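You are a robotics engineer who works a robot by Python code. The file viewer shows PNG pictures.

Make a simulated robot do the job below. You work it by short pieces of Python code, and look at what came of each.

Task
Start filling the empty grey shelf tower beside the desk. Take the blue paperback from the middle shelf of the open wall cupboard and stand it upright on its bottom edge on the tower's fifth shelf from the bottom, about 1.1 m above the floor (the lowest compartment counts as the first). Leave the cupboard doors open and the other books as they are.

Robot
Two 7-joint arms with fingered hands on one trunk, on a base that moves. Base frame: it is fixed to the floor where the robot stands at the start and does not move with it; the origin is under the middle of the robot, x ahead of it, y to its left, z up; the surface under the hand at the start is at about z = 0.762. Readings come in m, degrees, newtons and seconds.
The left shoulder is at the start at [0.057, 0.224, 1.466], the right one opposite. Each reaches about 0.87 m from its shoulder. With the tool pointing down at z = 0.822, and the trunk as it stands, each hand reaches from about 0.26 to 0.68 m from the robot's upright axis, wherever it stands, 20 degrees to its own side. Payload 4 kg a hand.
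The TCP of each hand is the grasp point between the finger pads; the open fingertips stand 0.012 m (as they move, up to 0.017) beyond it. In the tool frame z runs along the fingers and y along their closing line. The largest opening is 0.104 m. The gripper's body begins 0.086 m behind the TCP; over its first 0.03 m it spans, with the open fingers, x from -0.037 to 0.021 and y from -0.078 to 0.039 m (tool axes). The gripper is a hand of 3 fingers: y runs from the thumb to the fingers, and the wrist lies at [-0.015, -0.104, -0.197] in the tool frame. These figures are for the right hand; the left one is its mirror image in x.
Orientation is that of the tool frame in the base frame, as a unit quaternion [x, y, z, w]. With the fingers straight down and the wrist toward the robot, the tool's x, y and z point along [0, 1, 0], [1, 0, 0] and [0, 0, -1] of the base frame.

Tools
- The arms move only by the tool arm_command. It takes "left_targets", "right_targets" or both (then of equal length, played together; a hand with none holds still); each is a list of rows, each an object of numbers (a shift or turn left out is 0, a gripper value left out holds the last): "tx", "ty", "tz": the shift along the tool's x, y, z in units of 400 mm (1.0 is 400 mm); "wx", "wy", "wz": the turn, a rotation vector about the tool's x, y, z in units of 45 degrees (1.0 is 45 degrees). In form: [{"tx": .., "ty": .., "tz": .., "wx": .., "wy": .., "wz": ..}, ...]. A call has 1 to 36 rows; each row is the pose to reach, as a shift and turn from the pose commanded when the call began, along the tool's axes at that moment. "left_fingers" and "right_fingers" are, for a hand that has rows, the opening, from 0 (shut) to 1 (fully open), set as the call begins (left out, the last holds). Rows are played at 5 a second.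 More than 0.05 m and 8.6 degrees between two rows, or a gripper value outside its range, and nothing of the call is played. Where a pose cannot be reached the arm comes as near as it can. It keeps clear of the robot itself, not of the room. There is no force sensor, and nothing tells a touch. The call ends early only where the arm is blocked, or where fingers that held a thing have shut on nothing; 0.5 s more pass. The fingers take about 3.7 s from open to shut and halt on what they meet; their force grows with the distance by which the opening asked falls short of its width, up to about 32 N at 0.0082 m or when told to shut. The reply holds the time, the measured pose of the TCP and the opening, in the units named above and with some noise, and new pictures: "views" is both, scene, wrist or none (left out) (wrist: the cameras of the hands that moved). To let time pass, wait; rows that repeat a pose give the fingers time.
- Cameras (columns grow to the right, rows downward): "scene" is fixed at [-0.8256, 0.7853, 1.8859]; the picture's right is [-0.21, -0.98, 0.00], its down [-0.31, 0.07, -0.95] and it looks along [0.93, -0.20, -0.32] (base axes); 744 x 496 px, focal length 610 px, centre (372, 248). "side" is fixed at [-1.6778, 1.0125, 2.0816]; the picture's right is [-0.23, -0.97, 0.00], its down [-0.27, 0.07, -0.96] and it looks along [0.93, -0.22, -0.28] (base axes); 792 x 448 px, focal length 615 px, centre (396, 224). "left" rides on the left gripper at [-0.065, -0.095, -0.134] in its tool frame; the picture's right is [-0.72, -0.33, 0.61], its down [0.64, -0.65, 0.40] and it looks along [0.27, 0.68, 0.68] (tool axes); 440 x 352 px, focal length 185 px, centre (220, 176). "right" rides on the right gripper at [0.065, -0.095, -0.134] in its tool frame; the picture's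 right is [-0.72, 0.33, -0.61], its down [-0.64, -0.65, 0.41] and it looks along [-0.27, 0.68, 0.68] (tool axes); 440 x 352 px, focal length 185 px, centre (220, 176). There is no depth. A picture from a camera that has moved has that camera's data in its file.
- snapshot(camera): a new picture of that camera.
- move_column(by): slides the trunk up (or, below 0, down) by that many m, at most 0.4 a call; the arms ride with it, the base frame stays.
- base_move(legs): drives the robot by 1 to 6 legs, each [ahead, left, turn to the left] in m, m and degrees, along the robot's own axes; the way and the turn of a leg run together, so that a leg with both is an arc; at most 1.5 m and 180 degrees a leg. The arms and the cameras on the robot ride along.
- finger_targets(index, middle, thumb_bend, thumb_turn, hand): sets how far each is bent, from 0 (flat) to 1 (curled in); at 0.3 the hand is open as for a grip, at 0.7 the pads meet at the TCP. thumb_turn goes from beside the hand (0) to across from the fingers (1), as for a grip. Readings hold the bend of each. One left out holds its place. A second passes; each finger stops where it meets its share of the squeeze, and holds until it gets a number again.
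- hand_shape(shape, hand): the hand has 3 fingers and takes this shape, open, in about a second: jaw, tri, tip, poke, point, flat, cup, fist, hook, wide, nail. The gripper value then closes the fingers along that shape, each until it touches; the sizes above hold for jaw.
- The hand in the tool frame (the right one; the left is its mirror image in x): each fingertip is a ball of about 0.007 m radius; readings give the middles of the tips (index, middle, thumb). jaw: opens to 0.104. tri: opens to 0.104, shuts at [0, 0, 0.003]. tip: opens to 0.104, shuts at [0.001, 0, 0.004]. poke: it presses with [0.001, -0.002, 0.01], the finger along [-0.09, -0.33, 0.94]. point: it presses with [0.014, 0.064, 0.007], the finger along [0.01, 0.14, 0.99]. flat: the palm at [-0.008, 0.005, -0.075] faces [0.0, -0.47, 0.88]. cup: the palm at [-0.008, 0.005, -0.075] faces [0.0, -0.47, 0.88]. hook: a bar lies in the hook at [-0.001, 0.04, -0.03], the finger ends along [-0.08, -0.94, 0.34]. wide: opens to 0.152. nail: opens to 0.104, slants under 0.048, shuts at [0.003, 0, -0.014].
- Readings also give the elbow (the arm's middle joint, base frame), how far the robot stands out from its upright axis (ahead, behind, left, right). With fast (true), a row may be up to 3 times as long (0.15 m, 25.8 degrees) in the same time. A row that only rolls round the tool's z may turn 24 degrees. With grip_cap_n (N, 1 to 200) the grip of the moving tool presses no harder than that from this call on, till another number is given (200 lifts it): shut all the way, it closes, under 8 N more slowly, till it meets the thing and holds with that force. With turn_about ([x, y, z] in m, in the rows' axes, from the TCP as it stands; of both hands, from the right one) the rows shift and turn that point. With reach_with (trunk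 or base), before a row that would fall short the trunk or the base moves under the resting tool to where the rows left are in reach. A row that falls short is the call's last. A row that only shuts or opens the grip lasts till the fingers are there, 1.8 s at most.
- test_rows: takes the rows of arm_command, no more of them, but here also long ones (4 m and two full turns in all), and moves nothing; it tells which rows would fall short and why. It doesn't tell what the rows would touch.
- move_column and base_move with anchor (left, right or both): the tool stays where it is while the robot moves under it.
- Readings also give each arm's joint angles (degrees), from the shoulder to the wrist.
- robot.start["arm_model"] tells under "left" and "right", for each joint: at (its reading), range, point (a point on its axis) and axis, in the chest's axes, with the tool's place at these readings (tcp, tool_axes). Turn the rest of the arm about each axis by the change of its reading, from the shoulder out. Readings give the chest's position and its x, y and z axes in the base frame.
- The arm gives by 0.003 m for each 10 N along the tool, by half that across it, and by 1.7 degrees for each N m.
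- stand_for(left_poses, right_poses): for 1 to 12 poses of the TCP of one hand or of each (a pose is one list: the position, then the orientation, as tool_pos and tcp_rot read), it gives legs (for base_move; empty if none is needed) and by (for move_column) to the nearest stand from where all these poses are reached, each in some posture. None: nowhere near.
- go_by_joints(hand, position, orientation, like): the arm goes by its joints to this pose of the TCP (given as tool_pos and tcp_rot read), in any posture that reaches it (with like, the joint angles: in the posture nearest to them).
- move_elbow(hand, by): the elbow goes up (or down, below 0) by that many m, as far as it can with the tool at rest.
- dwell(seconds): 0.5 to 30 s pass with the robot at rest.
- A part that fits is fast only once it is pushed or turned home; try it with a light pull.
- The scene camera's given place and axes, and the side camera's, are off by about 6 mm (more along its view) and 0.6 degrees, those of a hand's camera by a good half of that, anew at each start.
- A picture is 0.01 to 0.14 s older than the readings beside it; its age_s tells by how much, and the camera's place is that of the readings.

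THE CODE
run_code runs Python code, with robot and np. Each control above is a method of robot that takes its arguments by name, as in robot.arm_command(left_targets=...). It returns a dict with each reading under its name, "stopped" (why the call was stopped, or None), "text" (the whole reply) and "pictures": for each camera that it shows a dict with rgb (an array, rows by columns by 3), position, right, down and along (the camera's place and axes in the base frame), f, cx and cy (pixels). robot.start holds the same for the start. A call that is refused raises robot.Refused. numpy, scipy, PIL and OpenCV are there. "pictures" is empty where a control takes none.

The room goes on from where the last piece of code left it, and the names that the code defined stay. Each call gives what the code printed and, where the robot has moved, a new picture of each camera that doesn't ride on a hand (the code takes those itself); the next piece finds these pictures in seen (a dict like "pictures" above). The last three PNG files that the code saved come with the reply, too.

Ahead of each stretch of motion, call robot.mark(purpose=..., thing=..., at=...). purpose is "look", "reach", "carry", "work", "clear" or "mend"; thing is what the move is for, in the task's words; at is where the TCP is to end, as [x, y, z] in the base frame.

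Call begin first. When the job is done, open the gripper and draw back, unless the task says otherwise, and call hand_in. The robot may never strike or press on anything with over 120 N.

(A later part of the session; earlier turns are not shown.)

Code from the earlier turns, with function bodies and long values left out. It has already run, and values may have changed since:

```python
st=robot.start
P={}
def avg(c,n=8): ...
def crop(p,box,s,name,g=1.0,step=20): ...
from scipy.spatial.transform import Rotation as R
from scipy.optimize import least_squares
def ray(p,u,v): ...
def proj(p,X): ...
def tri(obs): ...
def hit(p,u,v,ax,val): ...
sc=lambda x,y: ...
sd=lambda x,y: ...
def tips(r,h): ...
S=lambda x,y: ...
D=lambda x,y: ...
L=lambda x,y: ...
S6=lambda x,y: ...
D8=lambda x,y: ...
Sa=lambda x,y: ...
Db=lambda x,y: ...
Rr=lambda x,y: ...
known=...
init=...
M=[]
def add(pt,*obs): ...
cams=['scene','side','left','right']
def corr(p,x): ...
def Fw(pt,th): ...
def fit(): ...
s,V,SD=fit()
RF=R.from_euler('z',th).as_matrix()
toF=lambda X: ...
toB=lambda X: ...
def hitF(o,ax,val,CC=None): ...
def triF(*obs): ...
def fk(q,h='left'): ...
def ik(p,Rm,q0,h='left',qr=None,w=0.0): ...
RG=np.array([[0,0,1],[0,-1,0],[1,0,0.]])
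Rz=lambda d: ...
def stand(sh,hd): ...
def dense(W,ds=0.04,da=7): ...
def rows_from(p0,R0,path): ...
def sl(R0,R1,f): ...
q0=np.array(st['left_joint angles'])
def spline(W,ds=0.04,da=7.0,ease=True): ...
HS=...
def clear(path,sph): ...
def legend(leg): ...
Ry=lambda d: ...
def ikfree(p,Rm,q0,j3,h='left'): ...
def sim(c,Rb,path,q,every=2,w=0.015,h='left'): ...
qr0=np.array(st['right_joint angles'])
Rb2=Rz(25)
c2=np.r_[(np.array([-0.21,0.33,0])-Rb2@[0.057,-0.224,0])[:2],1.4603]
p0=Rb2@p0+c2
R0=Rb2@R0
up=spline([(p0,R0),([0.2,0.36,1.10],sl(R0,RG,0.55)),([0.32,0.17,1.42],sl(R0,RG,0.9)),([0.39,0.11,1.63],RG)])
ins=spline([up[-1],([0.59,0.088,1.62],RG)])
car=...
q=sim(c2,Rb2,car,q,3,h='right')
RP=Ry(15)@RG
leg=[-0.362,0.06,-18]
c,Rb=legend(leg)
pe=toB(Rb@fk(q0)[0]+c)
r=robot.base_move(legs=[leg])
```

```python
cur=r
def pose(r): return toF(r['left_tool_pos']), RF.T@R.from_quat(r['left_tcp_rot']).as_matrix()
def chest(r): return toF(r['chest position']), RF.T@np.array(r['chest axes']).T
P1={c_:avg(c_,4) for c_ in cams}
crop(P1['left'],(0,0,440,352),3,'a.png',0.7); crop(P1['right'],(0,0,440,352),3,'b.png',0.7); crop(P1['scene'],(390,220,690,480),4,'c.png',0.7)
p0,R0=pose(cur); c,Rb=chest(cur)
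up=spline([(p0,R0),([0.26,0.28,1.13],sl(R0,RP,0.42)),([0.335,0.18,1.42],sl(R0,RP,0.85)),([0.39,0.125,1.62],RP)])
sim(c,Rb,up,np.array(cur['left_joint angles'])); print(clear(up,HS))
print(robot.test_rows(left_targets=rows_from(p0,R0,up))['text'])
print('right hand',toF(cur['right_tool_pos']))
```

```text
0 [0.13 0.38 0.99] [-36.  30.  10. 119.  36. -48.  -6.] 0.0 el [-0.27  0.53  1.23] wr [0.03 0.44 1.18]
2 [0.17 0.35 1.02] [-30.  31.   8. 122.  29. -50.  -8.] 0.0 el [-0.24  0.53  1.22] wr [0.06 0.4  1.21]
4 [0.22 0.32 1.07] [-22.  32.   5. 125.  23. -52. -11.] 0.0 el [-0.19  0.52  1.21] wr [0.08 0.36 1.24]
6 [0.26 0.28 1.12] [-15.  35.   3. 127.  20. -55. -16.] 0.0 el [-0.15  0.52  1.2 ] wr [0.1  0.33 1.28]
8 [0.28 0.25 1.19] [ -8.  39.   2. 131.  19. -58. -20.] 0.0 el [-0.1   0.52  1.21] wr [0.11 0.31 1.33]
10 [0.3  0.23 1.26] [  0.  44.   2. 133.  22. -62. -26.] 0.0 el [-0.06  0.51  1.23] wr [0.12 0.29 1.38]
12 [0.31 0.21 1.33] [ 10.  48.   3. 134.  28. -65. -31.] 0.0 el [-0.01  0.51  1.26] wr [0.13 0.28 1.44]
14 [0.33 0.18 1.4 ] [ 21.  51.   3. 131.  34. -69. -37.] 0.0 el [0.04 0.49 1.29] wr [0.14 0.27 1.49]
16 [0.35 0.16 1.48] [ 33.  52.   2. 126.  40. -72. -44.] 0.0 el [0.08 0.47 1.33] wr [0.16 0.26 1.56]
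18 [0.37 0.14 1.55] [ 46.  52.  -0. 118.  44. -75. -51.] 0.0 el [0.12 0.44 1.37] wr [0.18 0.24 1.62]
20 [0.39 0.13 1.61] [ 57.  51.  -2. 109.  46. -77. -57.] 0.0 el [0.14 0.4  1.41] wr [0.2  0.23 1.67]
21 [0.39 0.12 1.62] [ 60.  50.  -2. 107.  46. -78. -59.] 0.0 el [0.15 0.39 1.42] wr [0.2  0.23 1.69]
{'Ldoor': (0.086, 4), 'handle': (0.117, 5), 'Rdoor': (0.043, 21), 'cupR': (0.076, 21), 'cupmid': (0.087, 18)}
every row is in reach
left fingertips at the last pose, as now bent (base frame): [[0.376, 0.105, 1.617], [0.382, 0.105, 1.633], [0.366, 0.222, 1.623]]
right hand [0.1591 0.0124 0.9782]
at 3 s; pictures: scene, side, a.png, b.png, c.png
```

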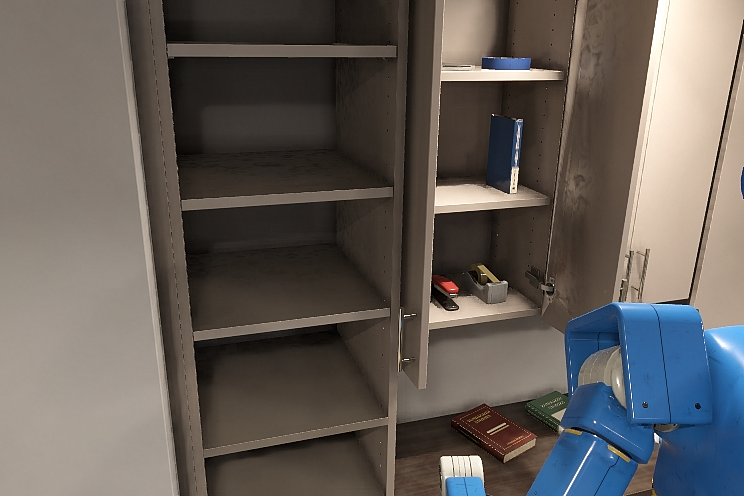

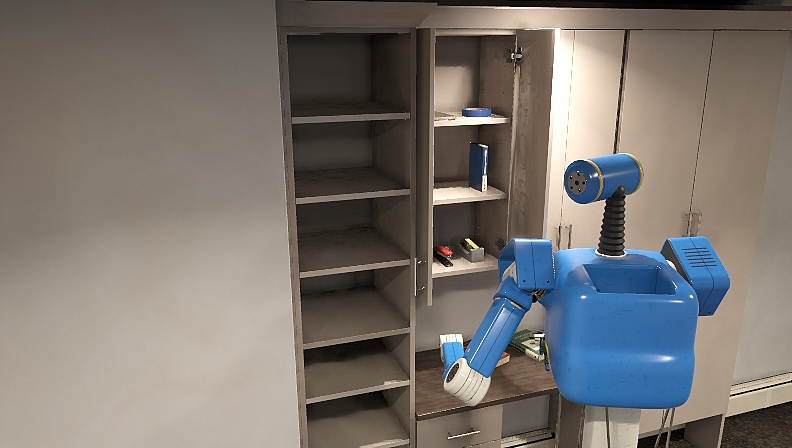

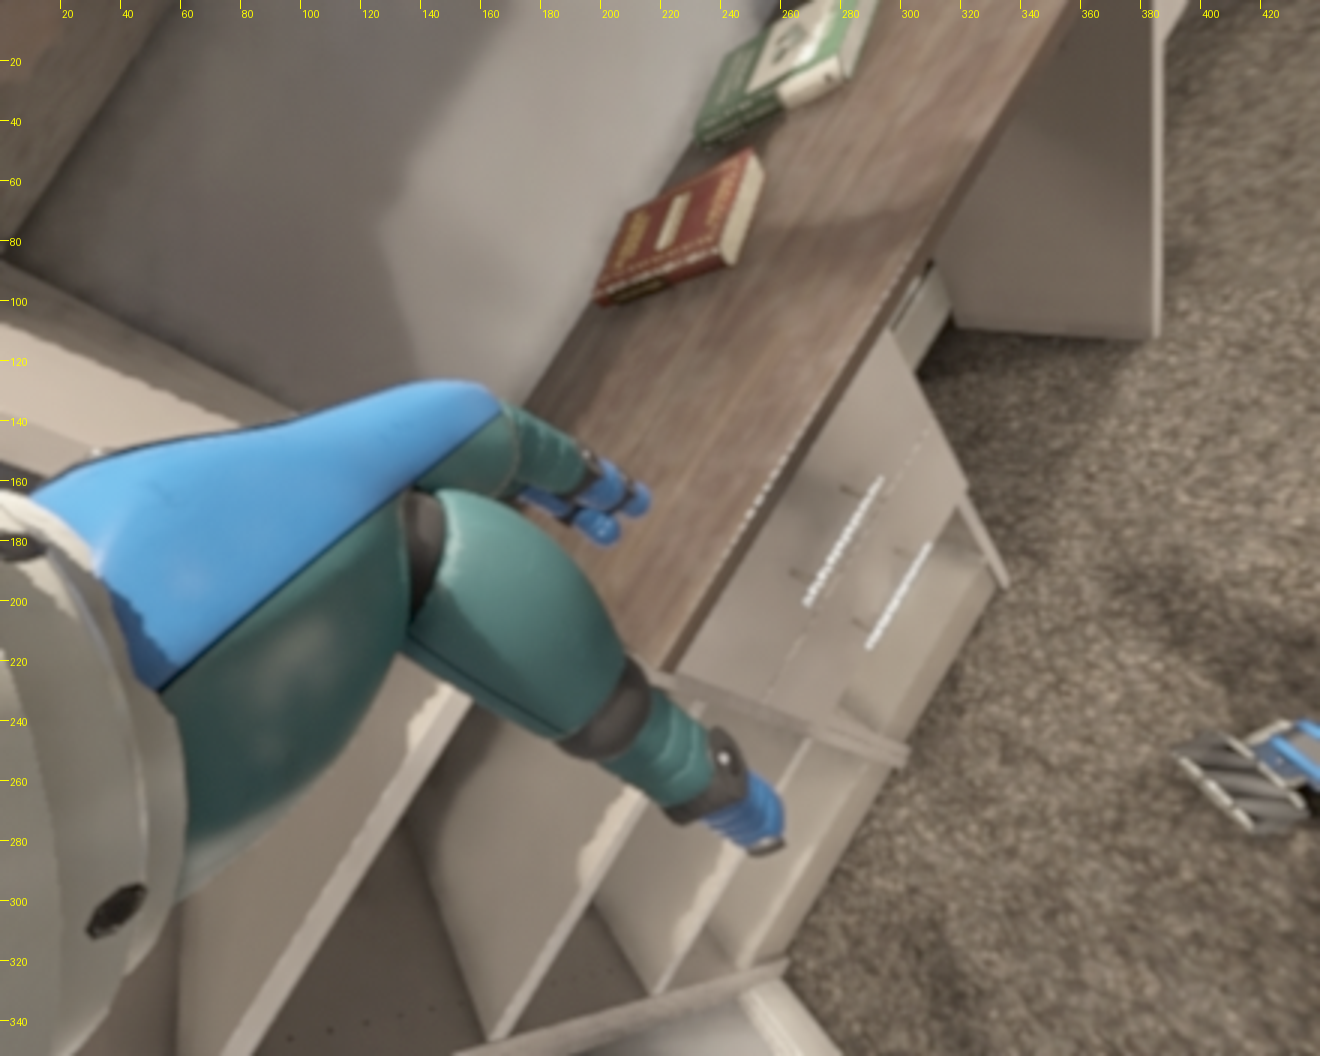

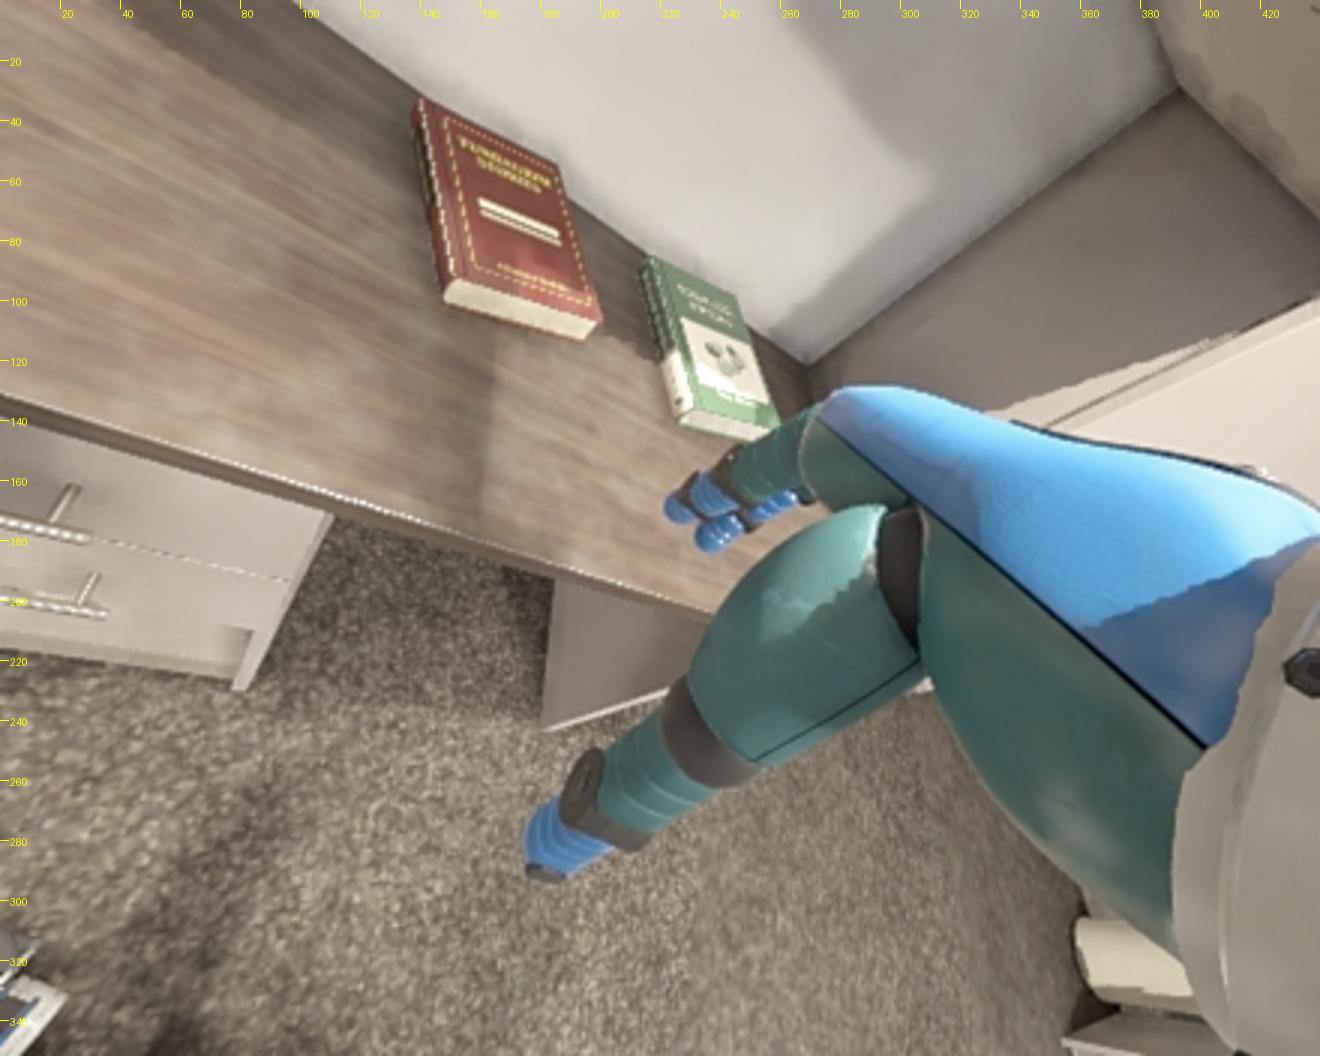

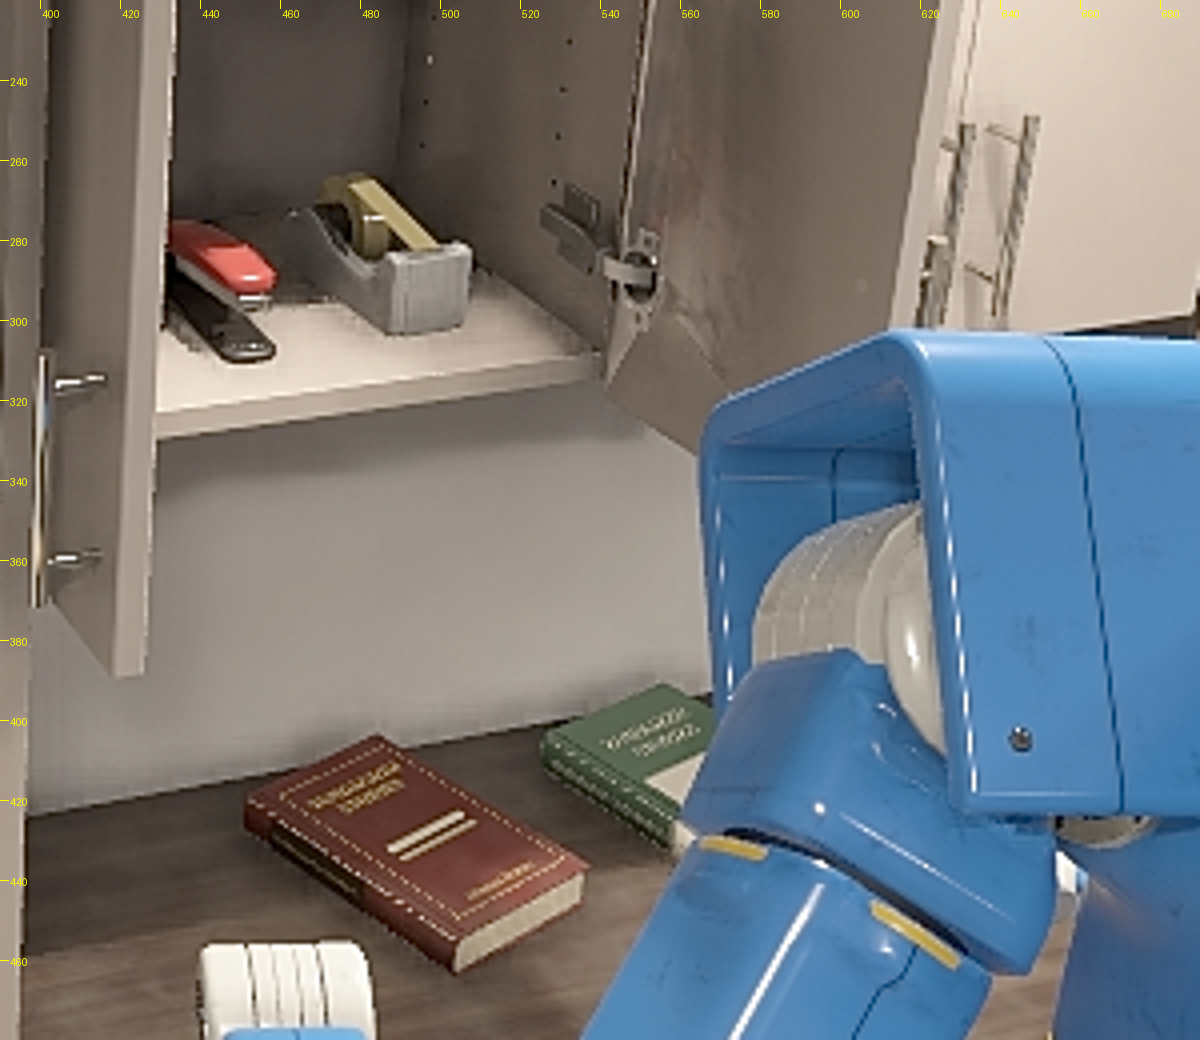

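```python
def mark(purpose,pF,thing='blue paperback'): robot.mark(purpose=purpose,thing=thing,at=[float(x) for x in toB(pF)])
def go(path,**kw):
    global cur
    p0,R0=pose(cur)
    cur=robot.arm_command(left_targets=rows_from(p0,R0,path),**kw)
    p,Rm=pose(cur)
    print('stopped',cur['stopped'],'TCP',p,'err',p-path[-1][0],'rot err',np.degrees(R.from_matrix(Rm@path[-1][1].T).as_rotvec()))
    print('q',cur['left_joint angles'],'elbow',toF(cur['left_elbow']),'grip',cur['left_grip_width'],cur['left_fingertips'],cur['left_bend'],'chest',cur['chest position'])
mark('reach',up[-1][0])
go(up,left_fingers=0.45)
print(cur['text'])
r2=cur
P2={c_:avg(c_,6) for c_ in cams[:3]}
crop(P2['left'],(0,0,440,352),4,'a.png',0.7); crop(P2['scene'],(420,60,620,240),6,'b.png',0.8,10); crop(P2['side'],(420,110,560,230),8,'c.png',0.8,10)
```

```text
stopped None TCP [0.3823 0.1252 1.6221] err [-0.0077  0.0002  0.0021] rot err [-0.1762 -0.0166 -0.1293]
q [61.6, 61.3, -11.3, 107.9, 52.5, -70.2, -50.2] elbow [0.135  0.4419 1.4558] grip 0.0452 [[-0.0054, 0.0302, 0.0045], [0.0111, 0.0299, 0.0037], [-0.0001, -0.0304, 0.0033]] [0.52, 0.52, 0.53, 1.0] chest [-0.3431, 0.117, 1.4607]
clock: 8.0
left_tool_pos: [0.3682, 0.1621, 1.6221]
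left_tcp_rot: [0.792, 0.039, 0.608, -0.028]
left_grip_width: 0.0452
left_shape: jaw
left_bend: [0.52, 0.52, 0.53, 1.0]
left_fingertips: [[-0.0054, 0.0302, 0.0045], [0.0111, 0.0299, 0.0037], [-0.0001, -0.0304, 0.0033]]
left_joint angles: [61.6, 61.3, -11.3, 107.9, 52.5, -70.2, -50.2]
left_elbow: [0.091, 0.453, 1.4558]
right_tool_pos: [0.1561, 0.0297, 0.9795]
right_tcp_rot: [0.811, 0.585, -0.001, 0.001]
right_grip_width: 0.1035
right_shape: jaw
right_bend: [0.3, 0.3, 0.3, 0.97]
right_fingertips: [[0.0056, 0.0585, 0.003], [-0.0107, 0.0585, 0.0035], [0.0004, -0.0584, 0.002]]
right_joint angles: [30.6, 7.9, -59.5, 85.1, -4.2, -77.6, 69.1]
right_elbow: [-0.1797, -0.179, 1.1928]
left joints allow a turn about the tool's z of: [190.0, -210.0]
trunk travel left (down, up): [-0.877, 0.063]
robot x, y, heading: [-0.3463, 0.1164, -18.4]
stands out: [0.693, 0.336, 0.539, 0.297]
chest position: [-0.3431, 0.117, 1.4607]
chest axes: [[0.9495, -0.3138, -0.0025], [0.3138, 0.9495, -0.0014], [0.0028, 0.0006, 1.0]]
at 8 s; pictures: scene, side, a.png, b.png, c.png
```

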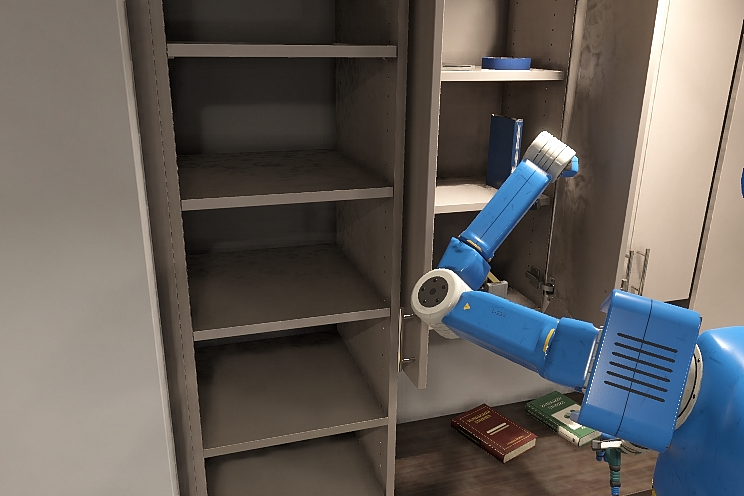

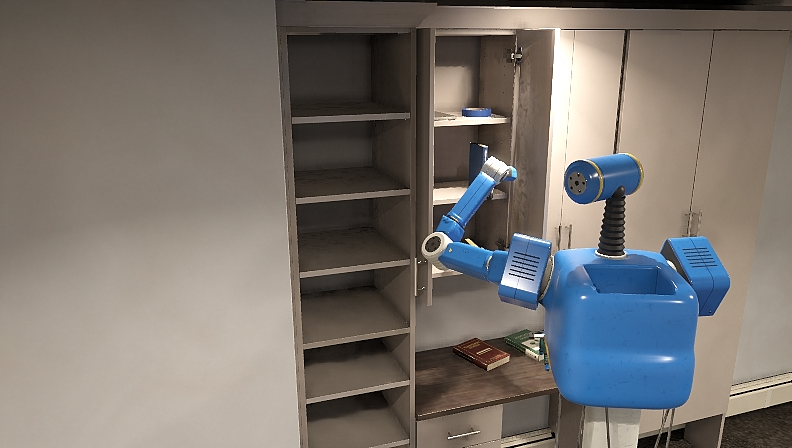

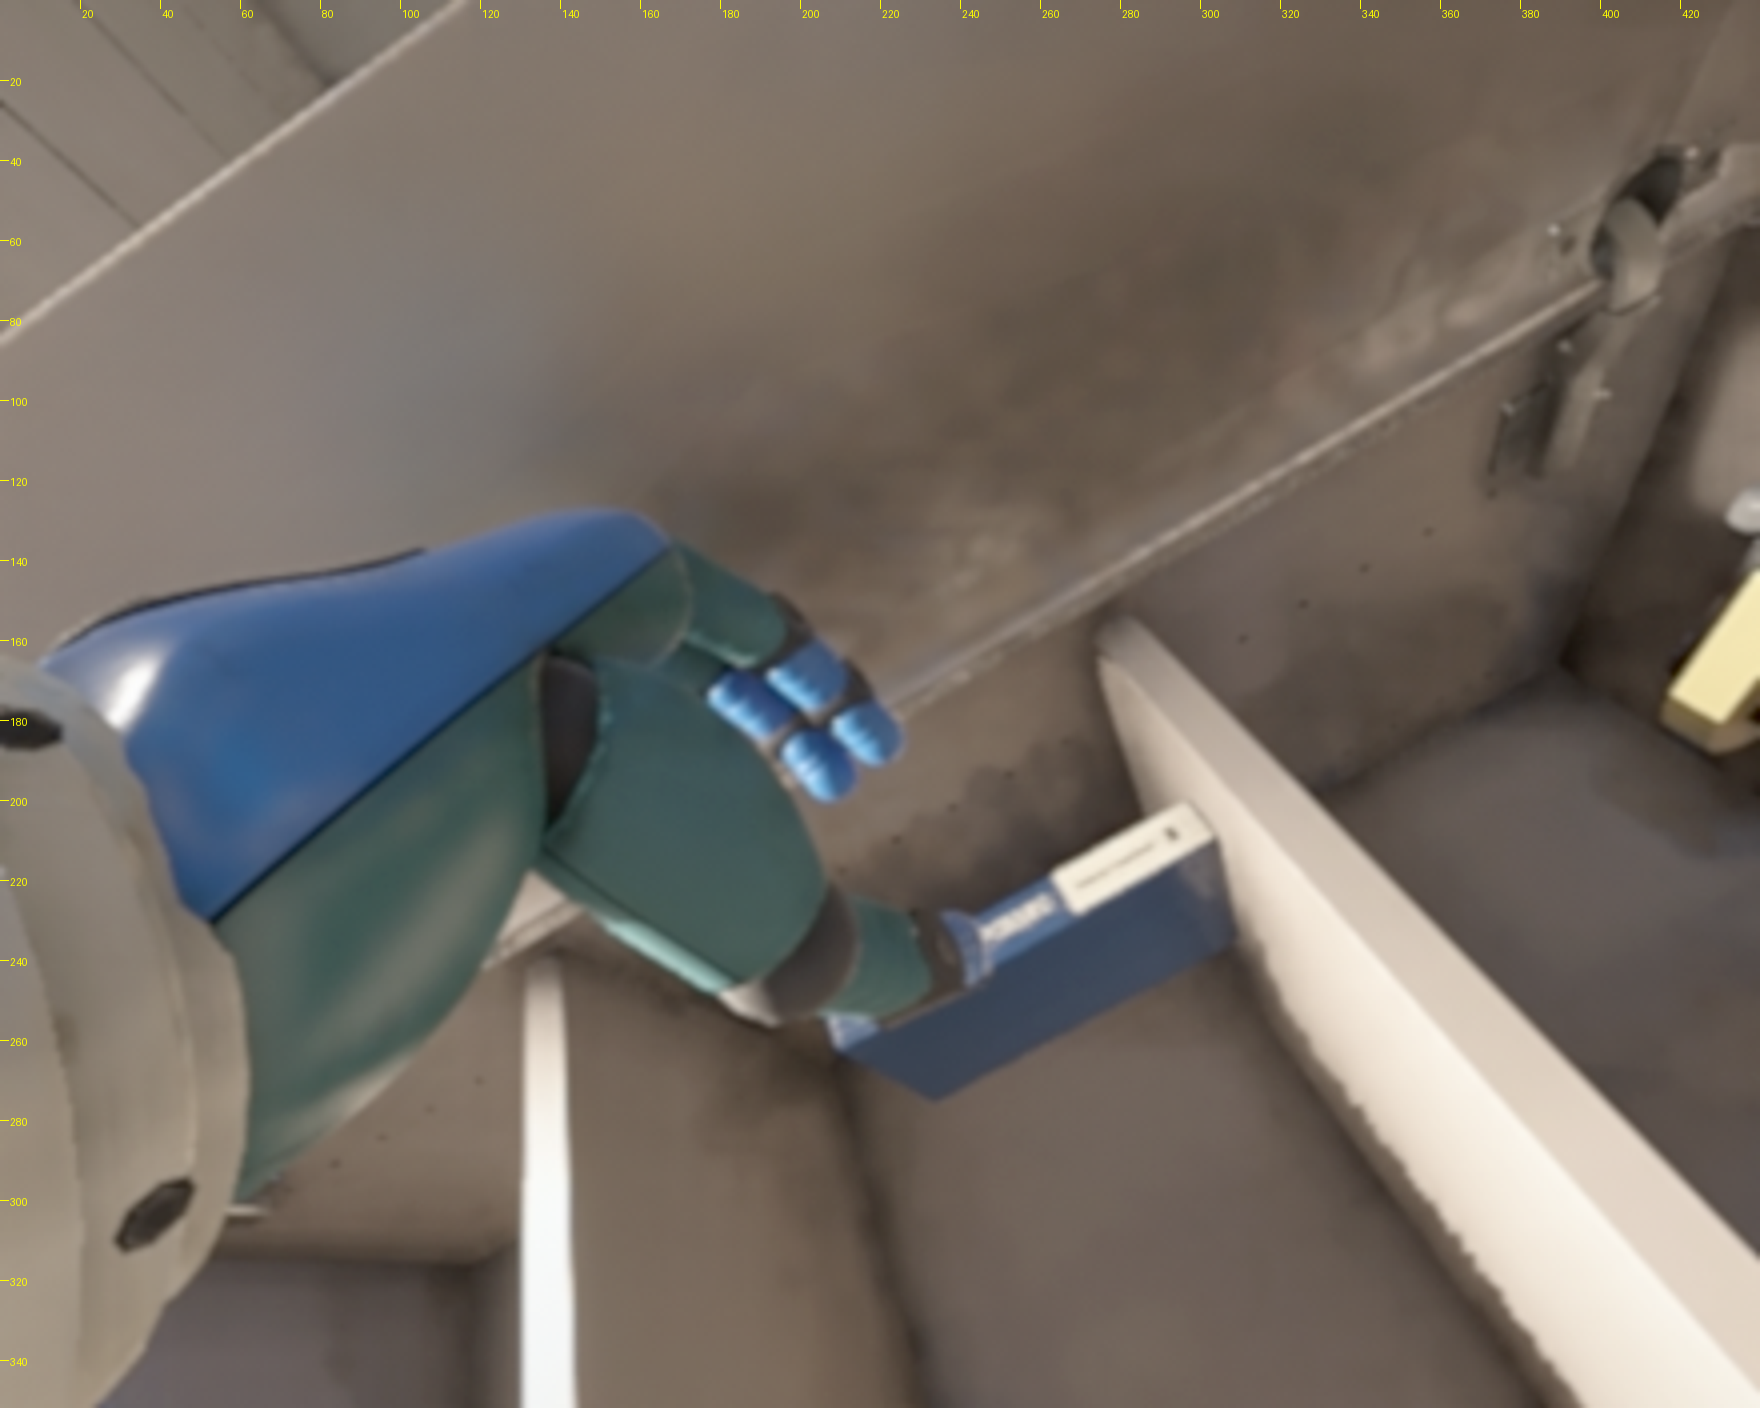

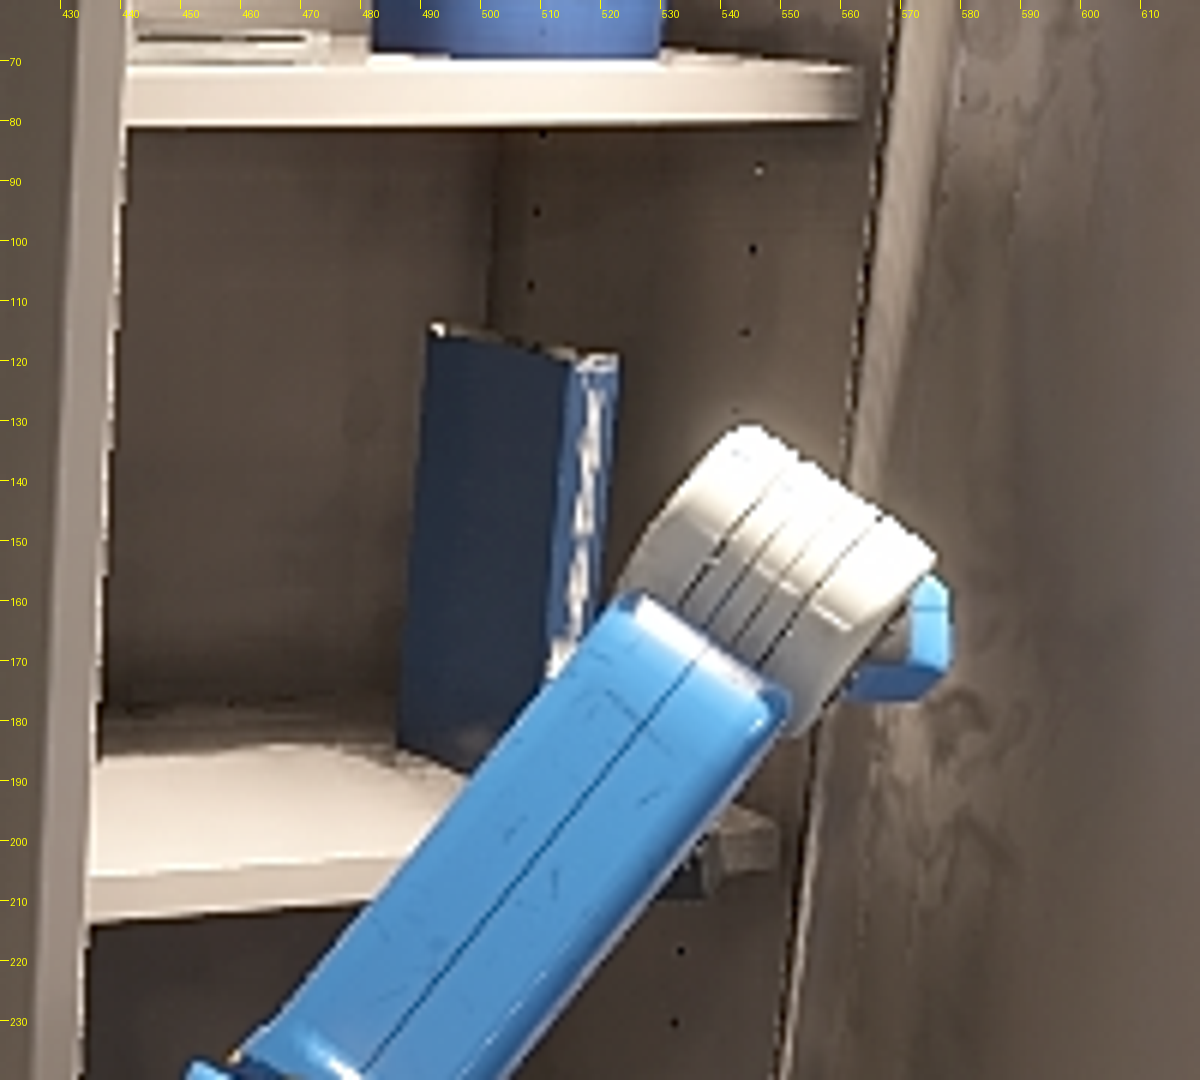

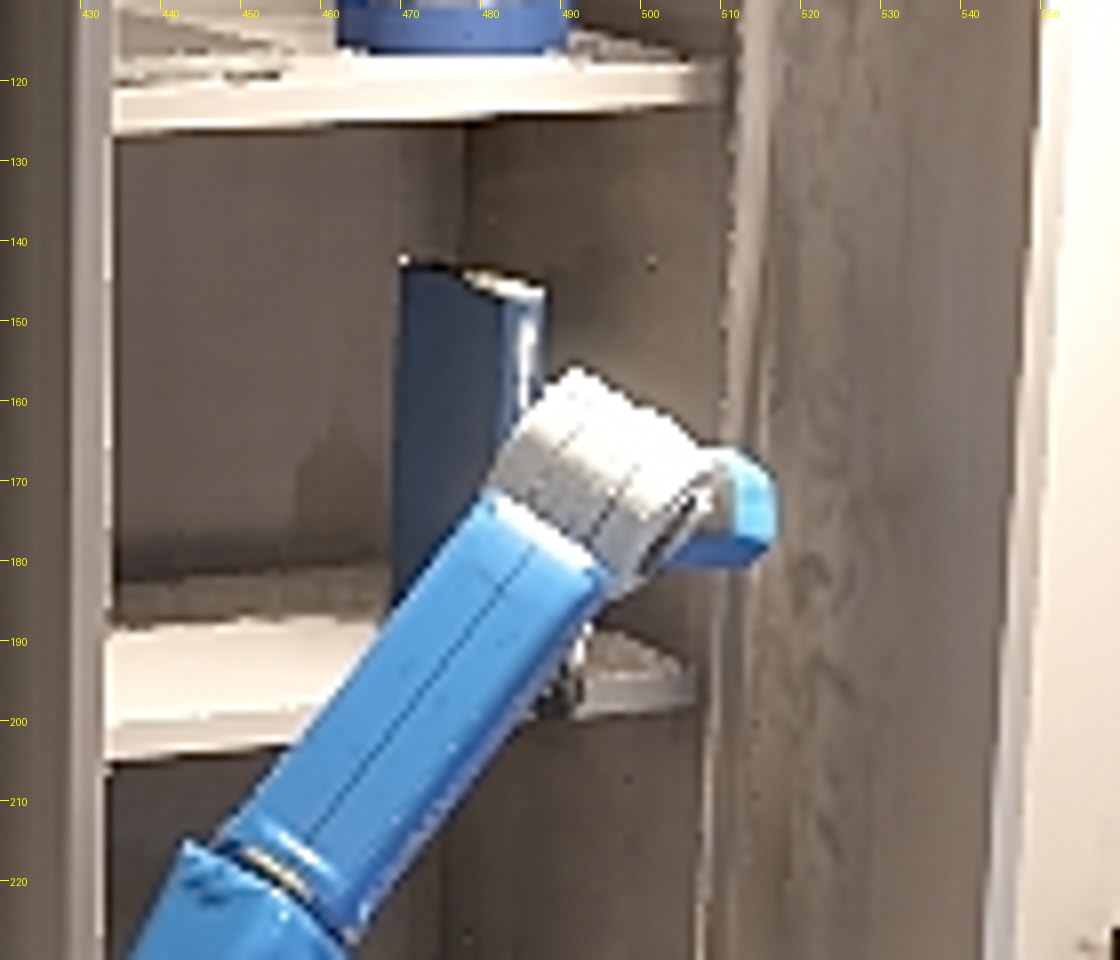

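```python
VW={'scene':('scene',P['scene']),'side':('side',P['side']),'left':('left',P['left']),'right':('right',P['right']),'l1':('left',P1['left']),'r1':('right',P1['right']),'l2':('left',P2['left'])}
def corr2(p,x):
    B=np.array([p['right'],p['down'],p['along']]).T
    return corr(p,np.r_[B@x[:3],B@x[3:6]])
# mount of the left camera in the tool frame
Rt=R.from_quat(st['left_tcp_rot']).as_matrix(); pl=P['left']
mp=Rt.T@(pl['position']-st['left_tool_pos']); mR=Rt.T@np.array([pl['right'],pl['down'],pl['along']]).T; print(mp,mR.T)
def pose_cam(p):
    Rt=R.from_matrix(np.array([p['right'],p['down'],p['along']]).T@np.linalg.inv(mR)).as_matrix(); return toF(p['position']-Rt@mp),RF.T@Rt
print(pose_cam(P2['left'])[0],pose(r2)[0],pose_cam(P1['left'])[0],pose(r)[0])
for i in range(3): print(pose_cam(robot.snapshot(camera='left')['pictures']['left'])[0])
L2=lambda x,y:('l2',x/4,y/4); L1=lambda x,y:('l1',x/3,y/3); R1=lambda x,y:('r1',x/3,y/3); Sc=lambda x,y:('scene',390+x/4,220+y/4)
T2=tips(r2,'left'); print(proj(P2['left'],T2))
known+=[(T2[0],L2(877,738)),(T2[1],L2(830,774))]
M=M[:-4]; init.pop('_f65'); init.pop('_f66'); init.pop('zl')
for n in V:
    if n in init: init[n]=V[n]
for i in range(5): init[f'_pad{i}']=0.0
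init['klb']=0.1
add(['kb','klb','kz'],S6(429,204),D8(398,177),L2(935,1103)); add(['kb','klb','zm'],S6(396,626),D8(390,532),L2(1238,943))
add(['ka','kl','zm'],L2(1217,836)); add(['ka','kr','zm'],L2(1186,801)); add(['ka','kl','kz'],L2(836,1050))
add(['ac','bc','zm'],L2(1098,652)); add(['ac',(0.3,),'zm'],L2(1758,1385))
init['zmu']=1.51; init['ztu']=1.80
add(['ac','bc','zmu'],L2(1132,618),S6(776,749),D8(694,622)); add(['ac',(0.3,),'zmu'],L2(1758,1256)); add(['ac',(0.3,),'zmu'],S6(92,803))
add(['ac','bc','zt'],L2(528,965)); add(['ac',(0.3,),'zt'],L2(521,1400)); add(['ac',(0.3,),'ztu'],L2(577,1400)); add(['ac',(0.05,),'ztu'],L2(562,1000)); add(['ac',(0.3,),'ztu'],S(935,244)); add(['ac','bc','ztu'],S(1298,240))
add(['acb','bc',(1.25,)],L2(1563,662)); add(['acb','bc',(1.45,)],L2(1340,790))
add([(0.5,),(0.08,),0.762],L(1466,337),L1(735,267),R1(444,300),Sc(456,973))
add([(0.5,),(0.0,),(0.79,)],L(1606,40),L1(752,147),R1(603,319),Sc(588,865))
add([(0.5,),(-0.2,),0.762],Db(1115,572),L1(850,80),R1(676,424))
add(['ad',(0.44,),0.762],L1(660,668),L(1138,1226))
def fit2():
    names=[n for n in init if not n.startswith('_pad')]
    def mk(x): return {k:corr2(p,x[6*cams.index(c_):6*cams.index(c_)+6]) for k,(c_,p) in VW.items()}
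    def res(x):
        C=mk(x); v=dict(zip(names,x[24:])); r=[]
        for X,(c,u,w) in known: r+=list((proj(C[c],X)-[u,w])/(0.6 if c in cams[:2] else 1.2))
        for pt,(c,u,w) in M:
            X=Fw([v[q] if isinstance(q,str) else q for q in pt],v['th']); r+=list((proj(C[c],X)-[u,w])/(0.6 if c in cams[:2] else 0.8))
        for i,c in enumerate(cams):
            k=1 if i<2 else 0.55
            r+=list(x[6*i:6*i+3]/np.radians(0.45*k))+list(x[6*i+3:6*i+6]/(0.005*k))
        return np.array(r)
    s=least_squares(res,np.r_[np.zeros(24),[init[n] for n in names]],loss='soft_l1',x_scale=0.01)
    sdv=np.sqrt(np.diag(np.linalg.pinv(s.jac.T@s.jac)))
    return s,dict(zip(names,s.x[24:])),dict(zip(names,sdv[24:])),mk(s.x)
s,V,SD,C=fit2()
print({n:(round(float(V[n]),4),round(float(SD[n]),4)) for n in V if n[0]!='_'})
print(np.degrees(V['th'])); print(s.x[:24].reshape(4,6)); print(np.round(s.fun,1))
```

```text
[-0.0664 -0.0958 -0.1342] [[-0.7195 -0.3269  0.6127]
 [ 0.6408 -0.6527  0.4042]
 [ 0.2678  0.6835  0.6791]]
[0.3828 0.1235 1.6222] [0.3823 0.1252 1.6221] [0.1185 0.3916 0.9783] [0.1177 0.3907 0.9789]
[0.3828 0.1235 1.6222]
[0.3828 0.1235 1.6222]
[0.3828 0.1235 1.6222]
[[220.2429 189.0157]
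 [208.8459 198.5177]
 [238.6962 243.3003]]
{'th': (0.0997, 0.0023), 'af': (0.3223, 0.0014), 'bl': (0.8626, 0.0015), 'br': (0.4785, 0.0013), 'zA': (1.8735, 0.0014), 'zB': (1.62, 0.0012), 'zC': (1.3695, 0.0012), 'zD': (1.1113, 0.0015), 'zE': (0.9012, 0.0021), 'zF': (0.6456, 0.003), 'ab': (0.7481, 0.0038), 'aw': (0.7527, 0.0017), 'ad': (0.2932, 0.0012), 'bo': (0.4565, 0.0015), 'at': (0.321, 0.0015), 'ac': (0.4847, 0.0021), 'bc': (0.0193, 0.0021), 'zm': (1.5291, 0.0008), 'zt': (1.8216, 0.0013), 'acb': (0.7483, 0.0039), 'ka': (0.544, 0.0037), 'kb': (0.6536, 0.0047), 'kl': (0.0938, 0.0023), 'kr': (0.074, 0.0026), 'kz': (1.7101, 0.0012), 'klb': (0.1003, 0.0027), 'zmu': (1.5113, 0.0009), 'ztu': (1.8017, 0.0012)}
5.711051877475168
[[-0.0061  0.0038 -0.0124 -0.0006 -0.002   0.0019]
 [ 0.0016 -0.0055  0.0044  0.0002 -0.0013 -0.0016]
 [ 0.0011  0.0012 -0.0023  0.0004  0.0039  0.001 ]
 [-0.0033  0.0022  0.0089  0.0011  0.0006  0.0087]]
[-0.5 -0.1  0.2 -0.4 -0.7  0.2  0.7  0.4  0.7  0.2 -0.5  1.6  0.3  1.   0.5  1.4 -0.   0.1  0.2  0.  -0.7 -1.5 -0.   0.1 -0.1  0.8 -0.2 -0.7  0.3  0.9  0.5
  1.4 -0.6  0.9 -0.8  0.2  0.3 -0.5  0.3 -0.9 -0.  -0.3 -0.4  0.   0.6  0.   0.3  0.3  0.7 -0.1 -0.5 -0.6  0.   0.1  0.2  0.5  1.4 -0.8 -0.4 -1.  -0.6 -0.1
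  0.7  0.5 -0.  -0.6  1.2 -0.9  1.1  0.   1.7  0.  -1.5  0.7 -0.7 -0.5 -0.6  0.3 -0.1 -0.6 -0.2  2.4  0.4  0.1  0.   0.   0.3  0.4 -0.1 -0.3 -0.1 -0.7 -0.
 -0.  -0.7 -0.6  1.2  1.   0.   0.2  0.   0.2  0.   0.2  0.   0.   0.6 -1.  -0.2  0.2 -0.7  0.5 -0.9  0.4 -0.  -3.3  0.1  2.4 -0.2  0.4 -0.1  0.2  0.1  0.
  0.1  0.  -0.3  0.3  0.2 -0.5  0.1  0.3 -0.7 -0.2 -0.1  0.1 -0.   0.6 -0.  -0.1 -0.1  0.3 -1.6 -0.3  0.5  0.2  0.1  0.  -0.1 -0.  -0.2  0.3 -0.1 -1.1 -0.
 -0.5  0.6  0.  -0.2  0.1  0.   0.7 -0.  -0.6  0.7  0.  -0.4 -0.  -0.5 -0.  -0.  -0.5  0.1  1.2 -0.4  0.2  0.5  0.3 -0.2  0.5 -0.2  0.8  0.5 -0.4  0.5 -0.
 -0.1 -0.7  0.5 -0.3  0.4  0.7  0.2 -0.4  0.2 -0.4  1.4 -1.2  0.3  0.2  0.8 -0.1  1.5 -1.  -1.2 -4.4 -0.5  0.4 -0.1 -0.7 -0.9 -0.  -0.3  0.6 -0.1  0.1 -0.
 -0.4 -0.8  2.9  0.6  0.  -0.4  0.   0.3 -0.  -0.  -0.2 -0.   0.3  0.2  0.5 -0.3 -0.6 -0.2 -0.1  0.  -0.6 -0.   0.3 -0.3  0.3 -0.1 -0.1  0.6  0.1 -0.4  0.1
 -0.  -0.3 -0.6  0.3  0.4 -0.1  0.4 -0.2 -0.4 -1.5 -0.3  0.2 -0.8  0.5 -1.6 -0.1 -0.4  0.4  0.2 -0.7  0.6  0.  -0.3 -0.3  0.3  0.3 -0.5  0.2  1.4  0.4 -0.8
  0.5  2.   0.4  0.2  3.2]
at 8 s; pictures: none, as the robot has not moved
```

```python
th=V['th']; RF=R.from_euler('z',th).as_matrix(); XC=s.x[:24].reshape(4,6).copy()
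RGp=Rz(2)@RP
p0,R0=pose(cur); print(p0)
G=np.array([0.591,0.0872,1.626])
ins=spline([(p0,R0),([0.45,0.094,1.625],RGp),([0.51,0.085,1.626],RGp),(G,RGp)],ds=0.028)
print([np.round(p,3) for p,_ in ins])
t=robot.test_rows(left_targets=rows_from(p0,R0,ins))['text']; print(t)
if 'every row' in t:
    mark('reach',G); go(ins); r3=cur
    P3={c_:avg(c_,6) for c_ in cams[:3]}
    crop(P3['left'],(0,0,440,352),4,'a.png',0.7); crop(P3['scene'],(420,60,620,240),6,'b.png',0.8,10); crop(P3['side'],(420,110,560,230),8,'c.png',0.8,10)
    print(pose_cam(P3['left'])[0])
```

```text
[0.3825 0.1247 1.6221]
[array([0.39 , 0.12 , 1.623]), array([0.407, 0.11 , 1.623]), array([0.431, 0.1  , 1.624]), array([0.457, 0.092, 1.625]), array([0.483, 0.087, 1.626]), array([0.51 , 0.085, 1.626]), array([0.536, 0.085, 1.626]), array([0.563, 0.086, 1.626]), array([0.582, 0.087, 1.626]), array([0.591, 0.087, 1.626])]
every row is in reach
left fingertips at the last pose, as now bent (base frame): [[0.587, 0.117, 1.621], [0.591, 0.118, 1.637], [0.579, 0.178, 1.627]]
stopped None TCP [0.5943 0.087  1.6284] err [ 0.0033 -0.0002  0.0024] rot err [ 0.3451 -0.197  -0.0731]
q [85.5, 43.1, -21.9, 45.0, 57.1, -48.0, -85.8] elbow [0.1566 0.305  1.5226] grip 0.0452 [[-0.0054, 0.0302, 0.0045], [0.0111, 0.0299, 0.0037], [-0.0001, -0.0304, 0.0033]] [0.52, 0.52, 0.53, 1.0] chest [-0.3426, 0.1169, 1.4596]
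[0.595  0.0856 1.6288]
at 11 s; pictures: scene, side, a.png, b.png, c.png
```

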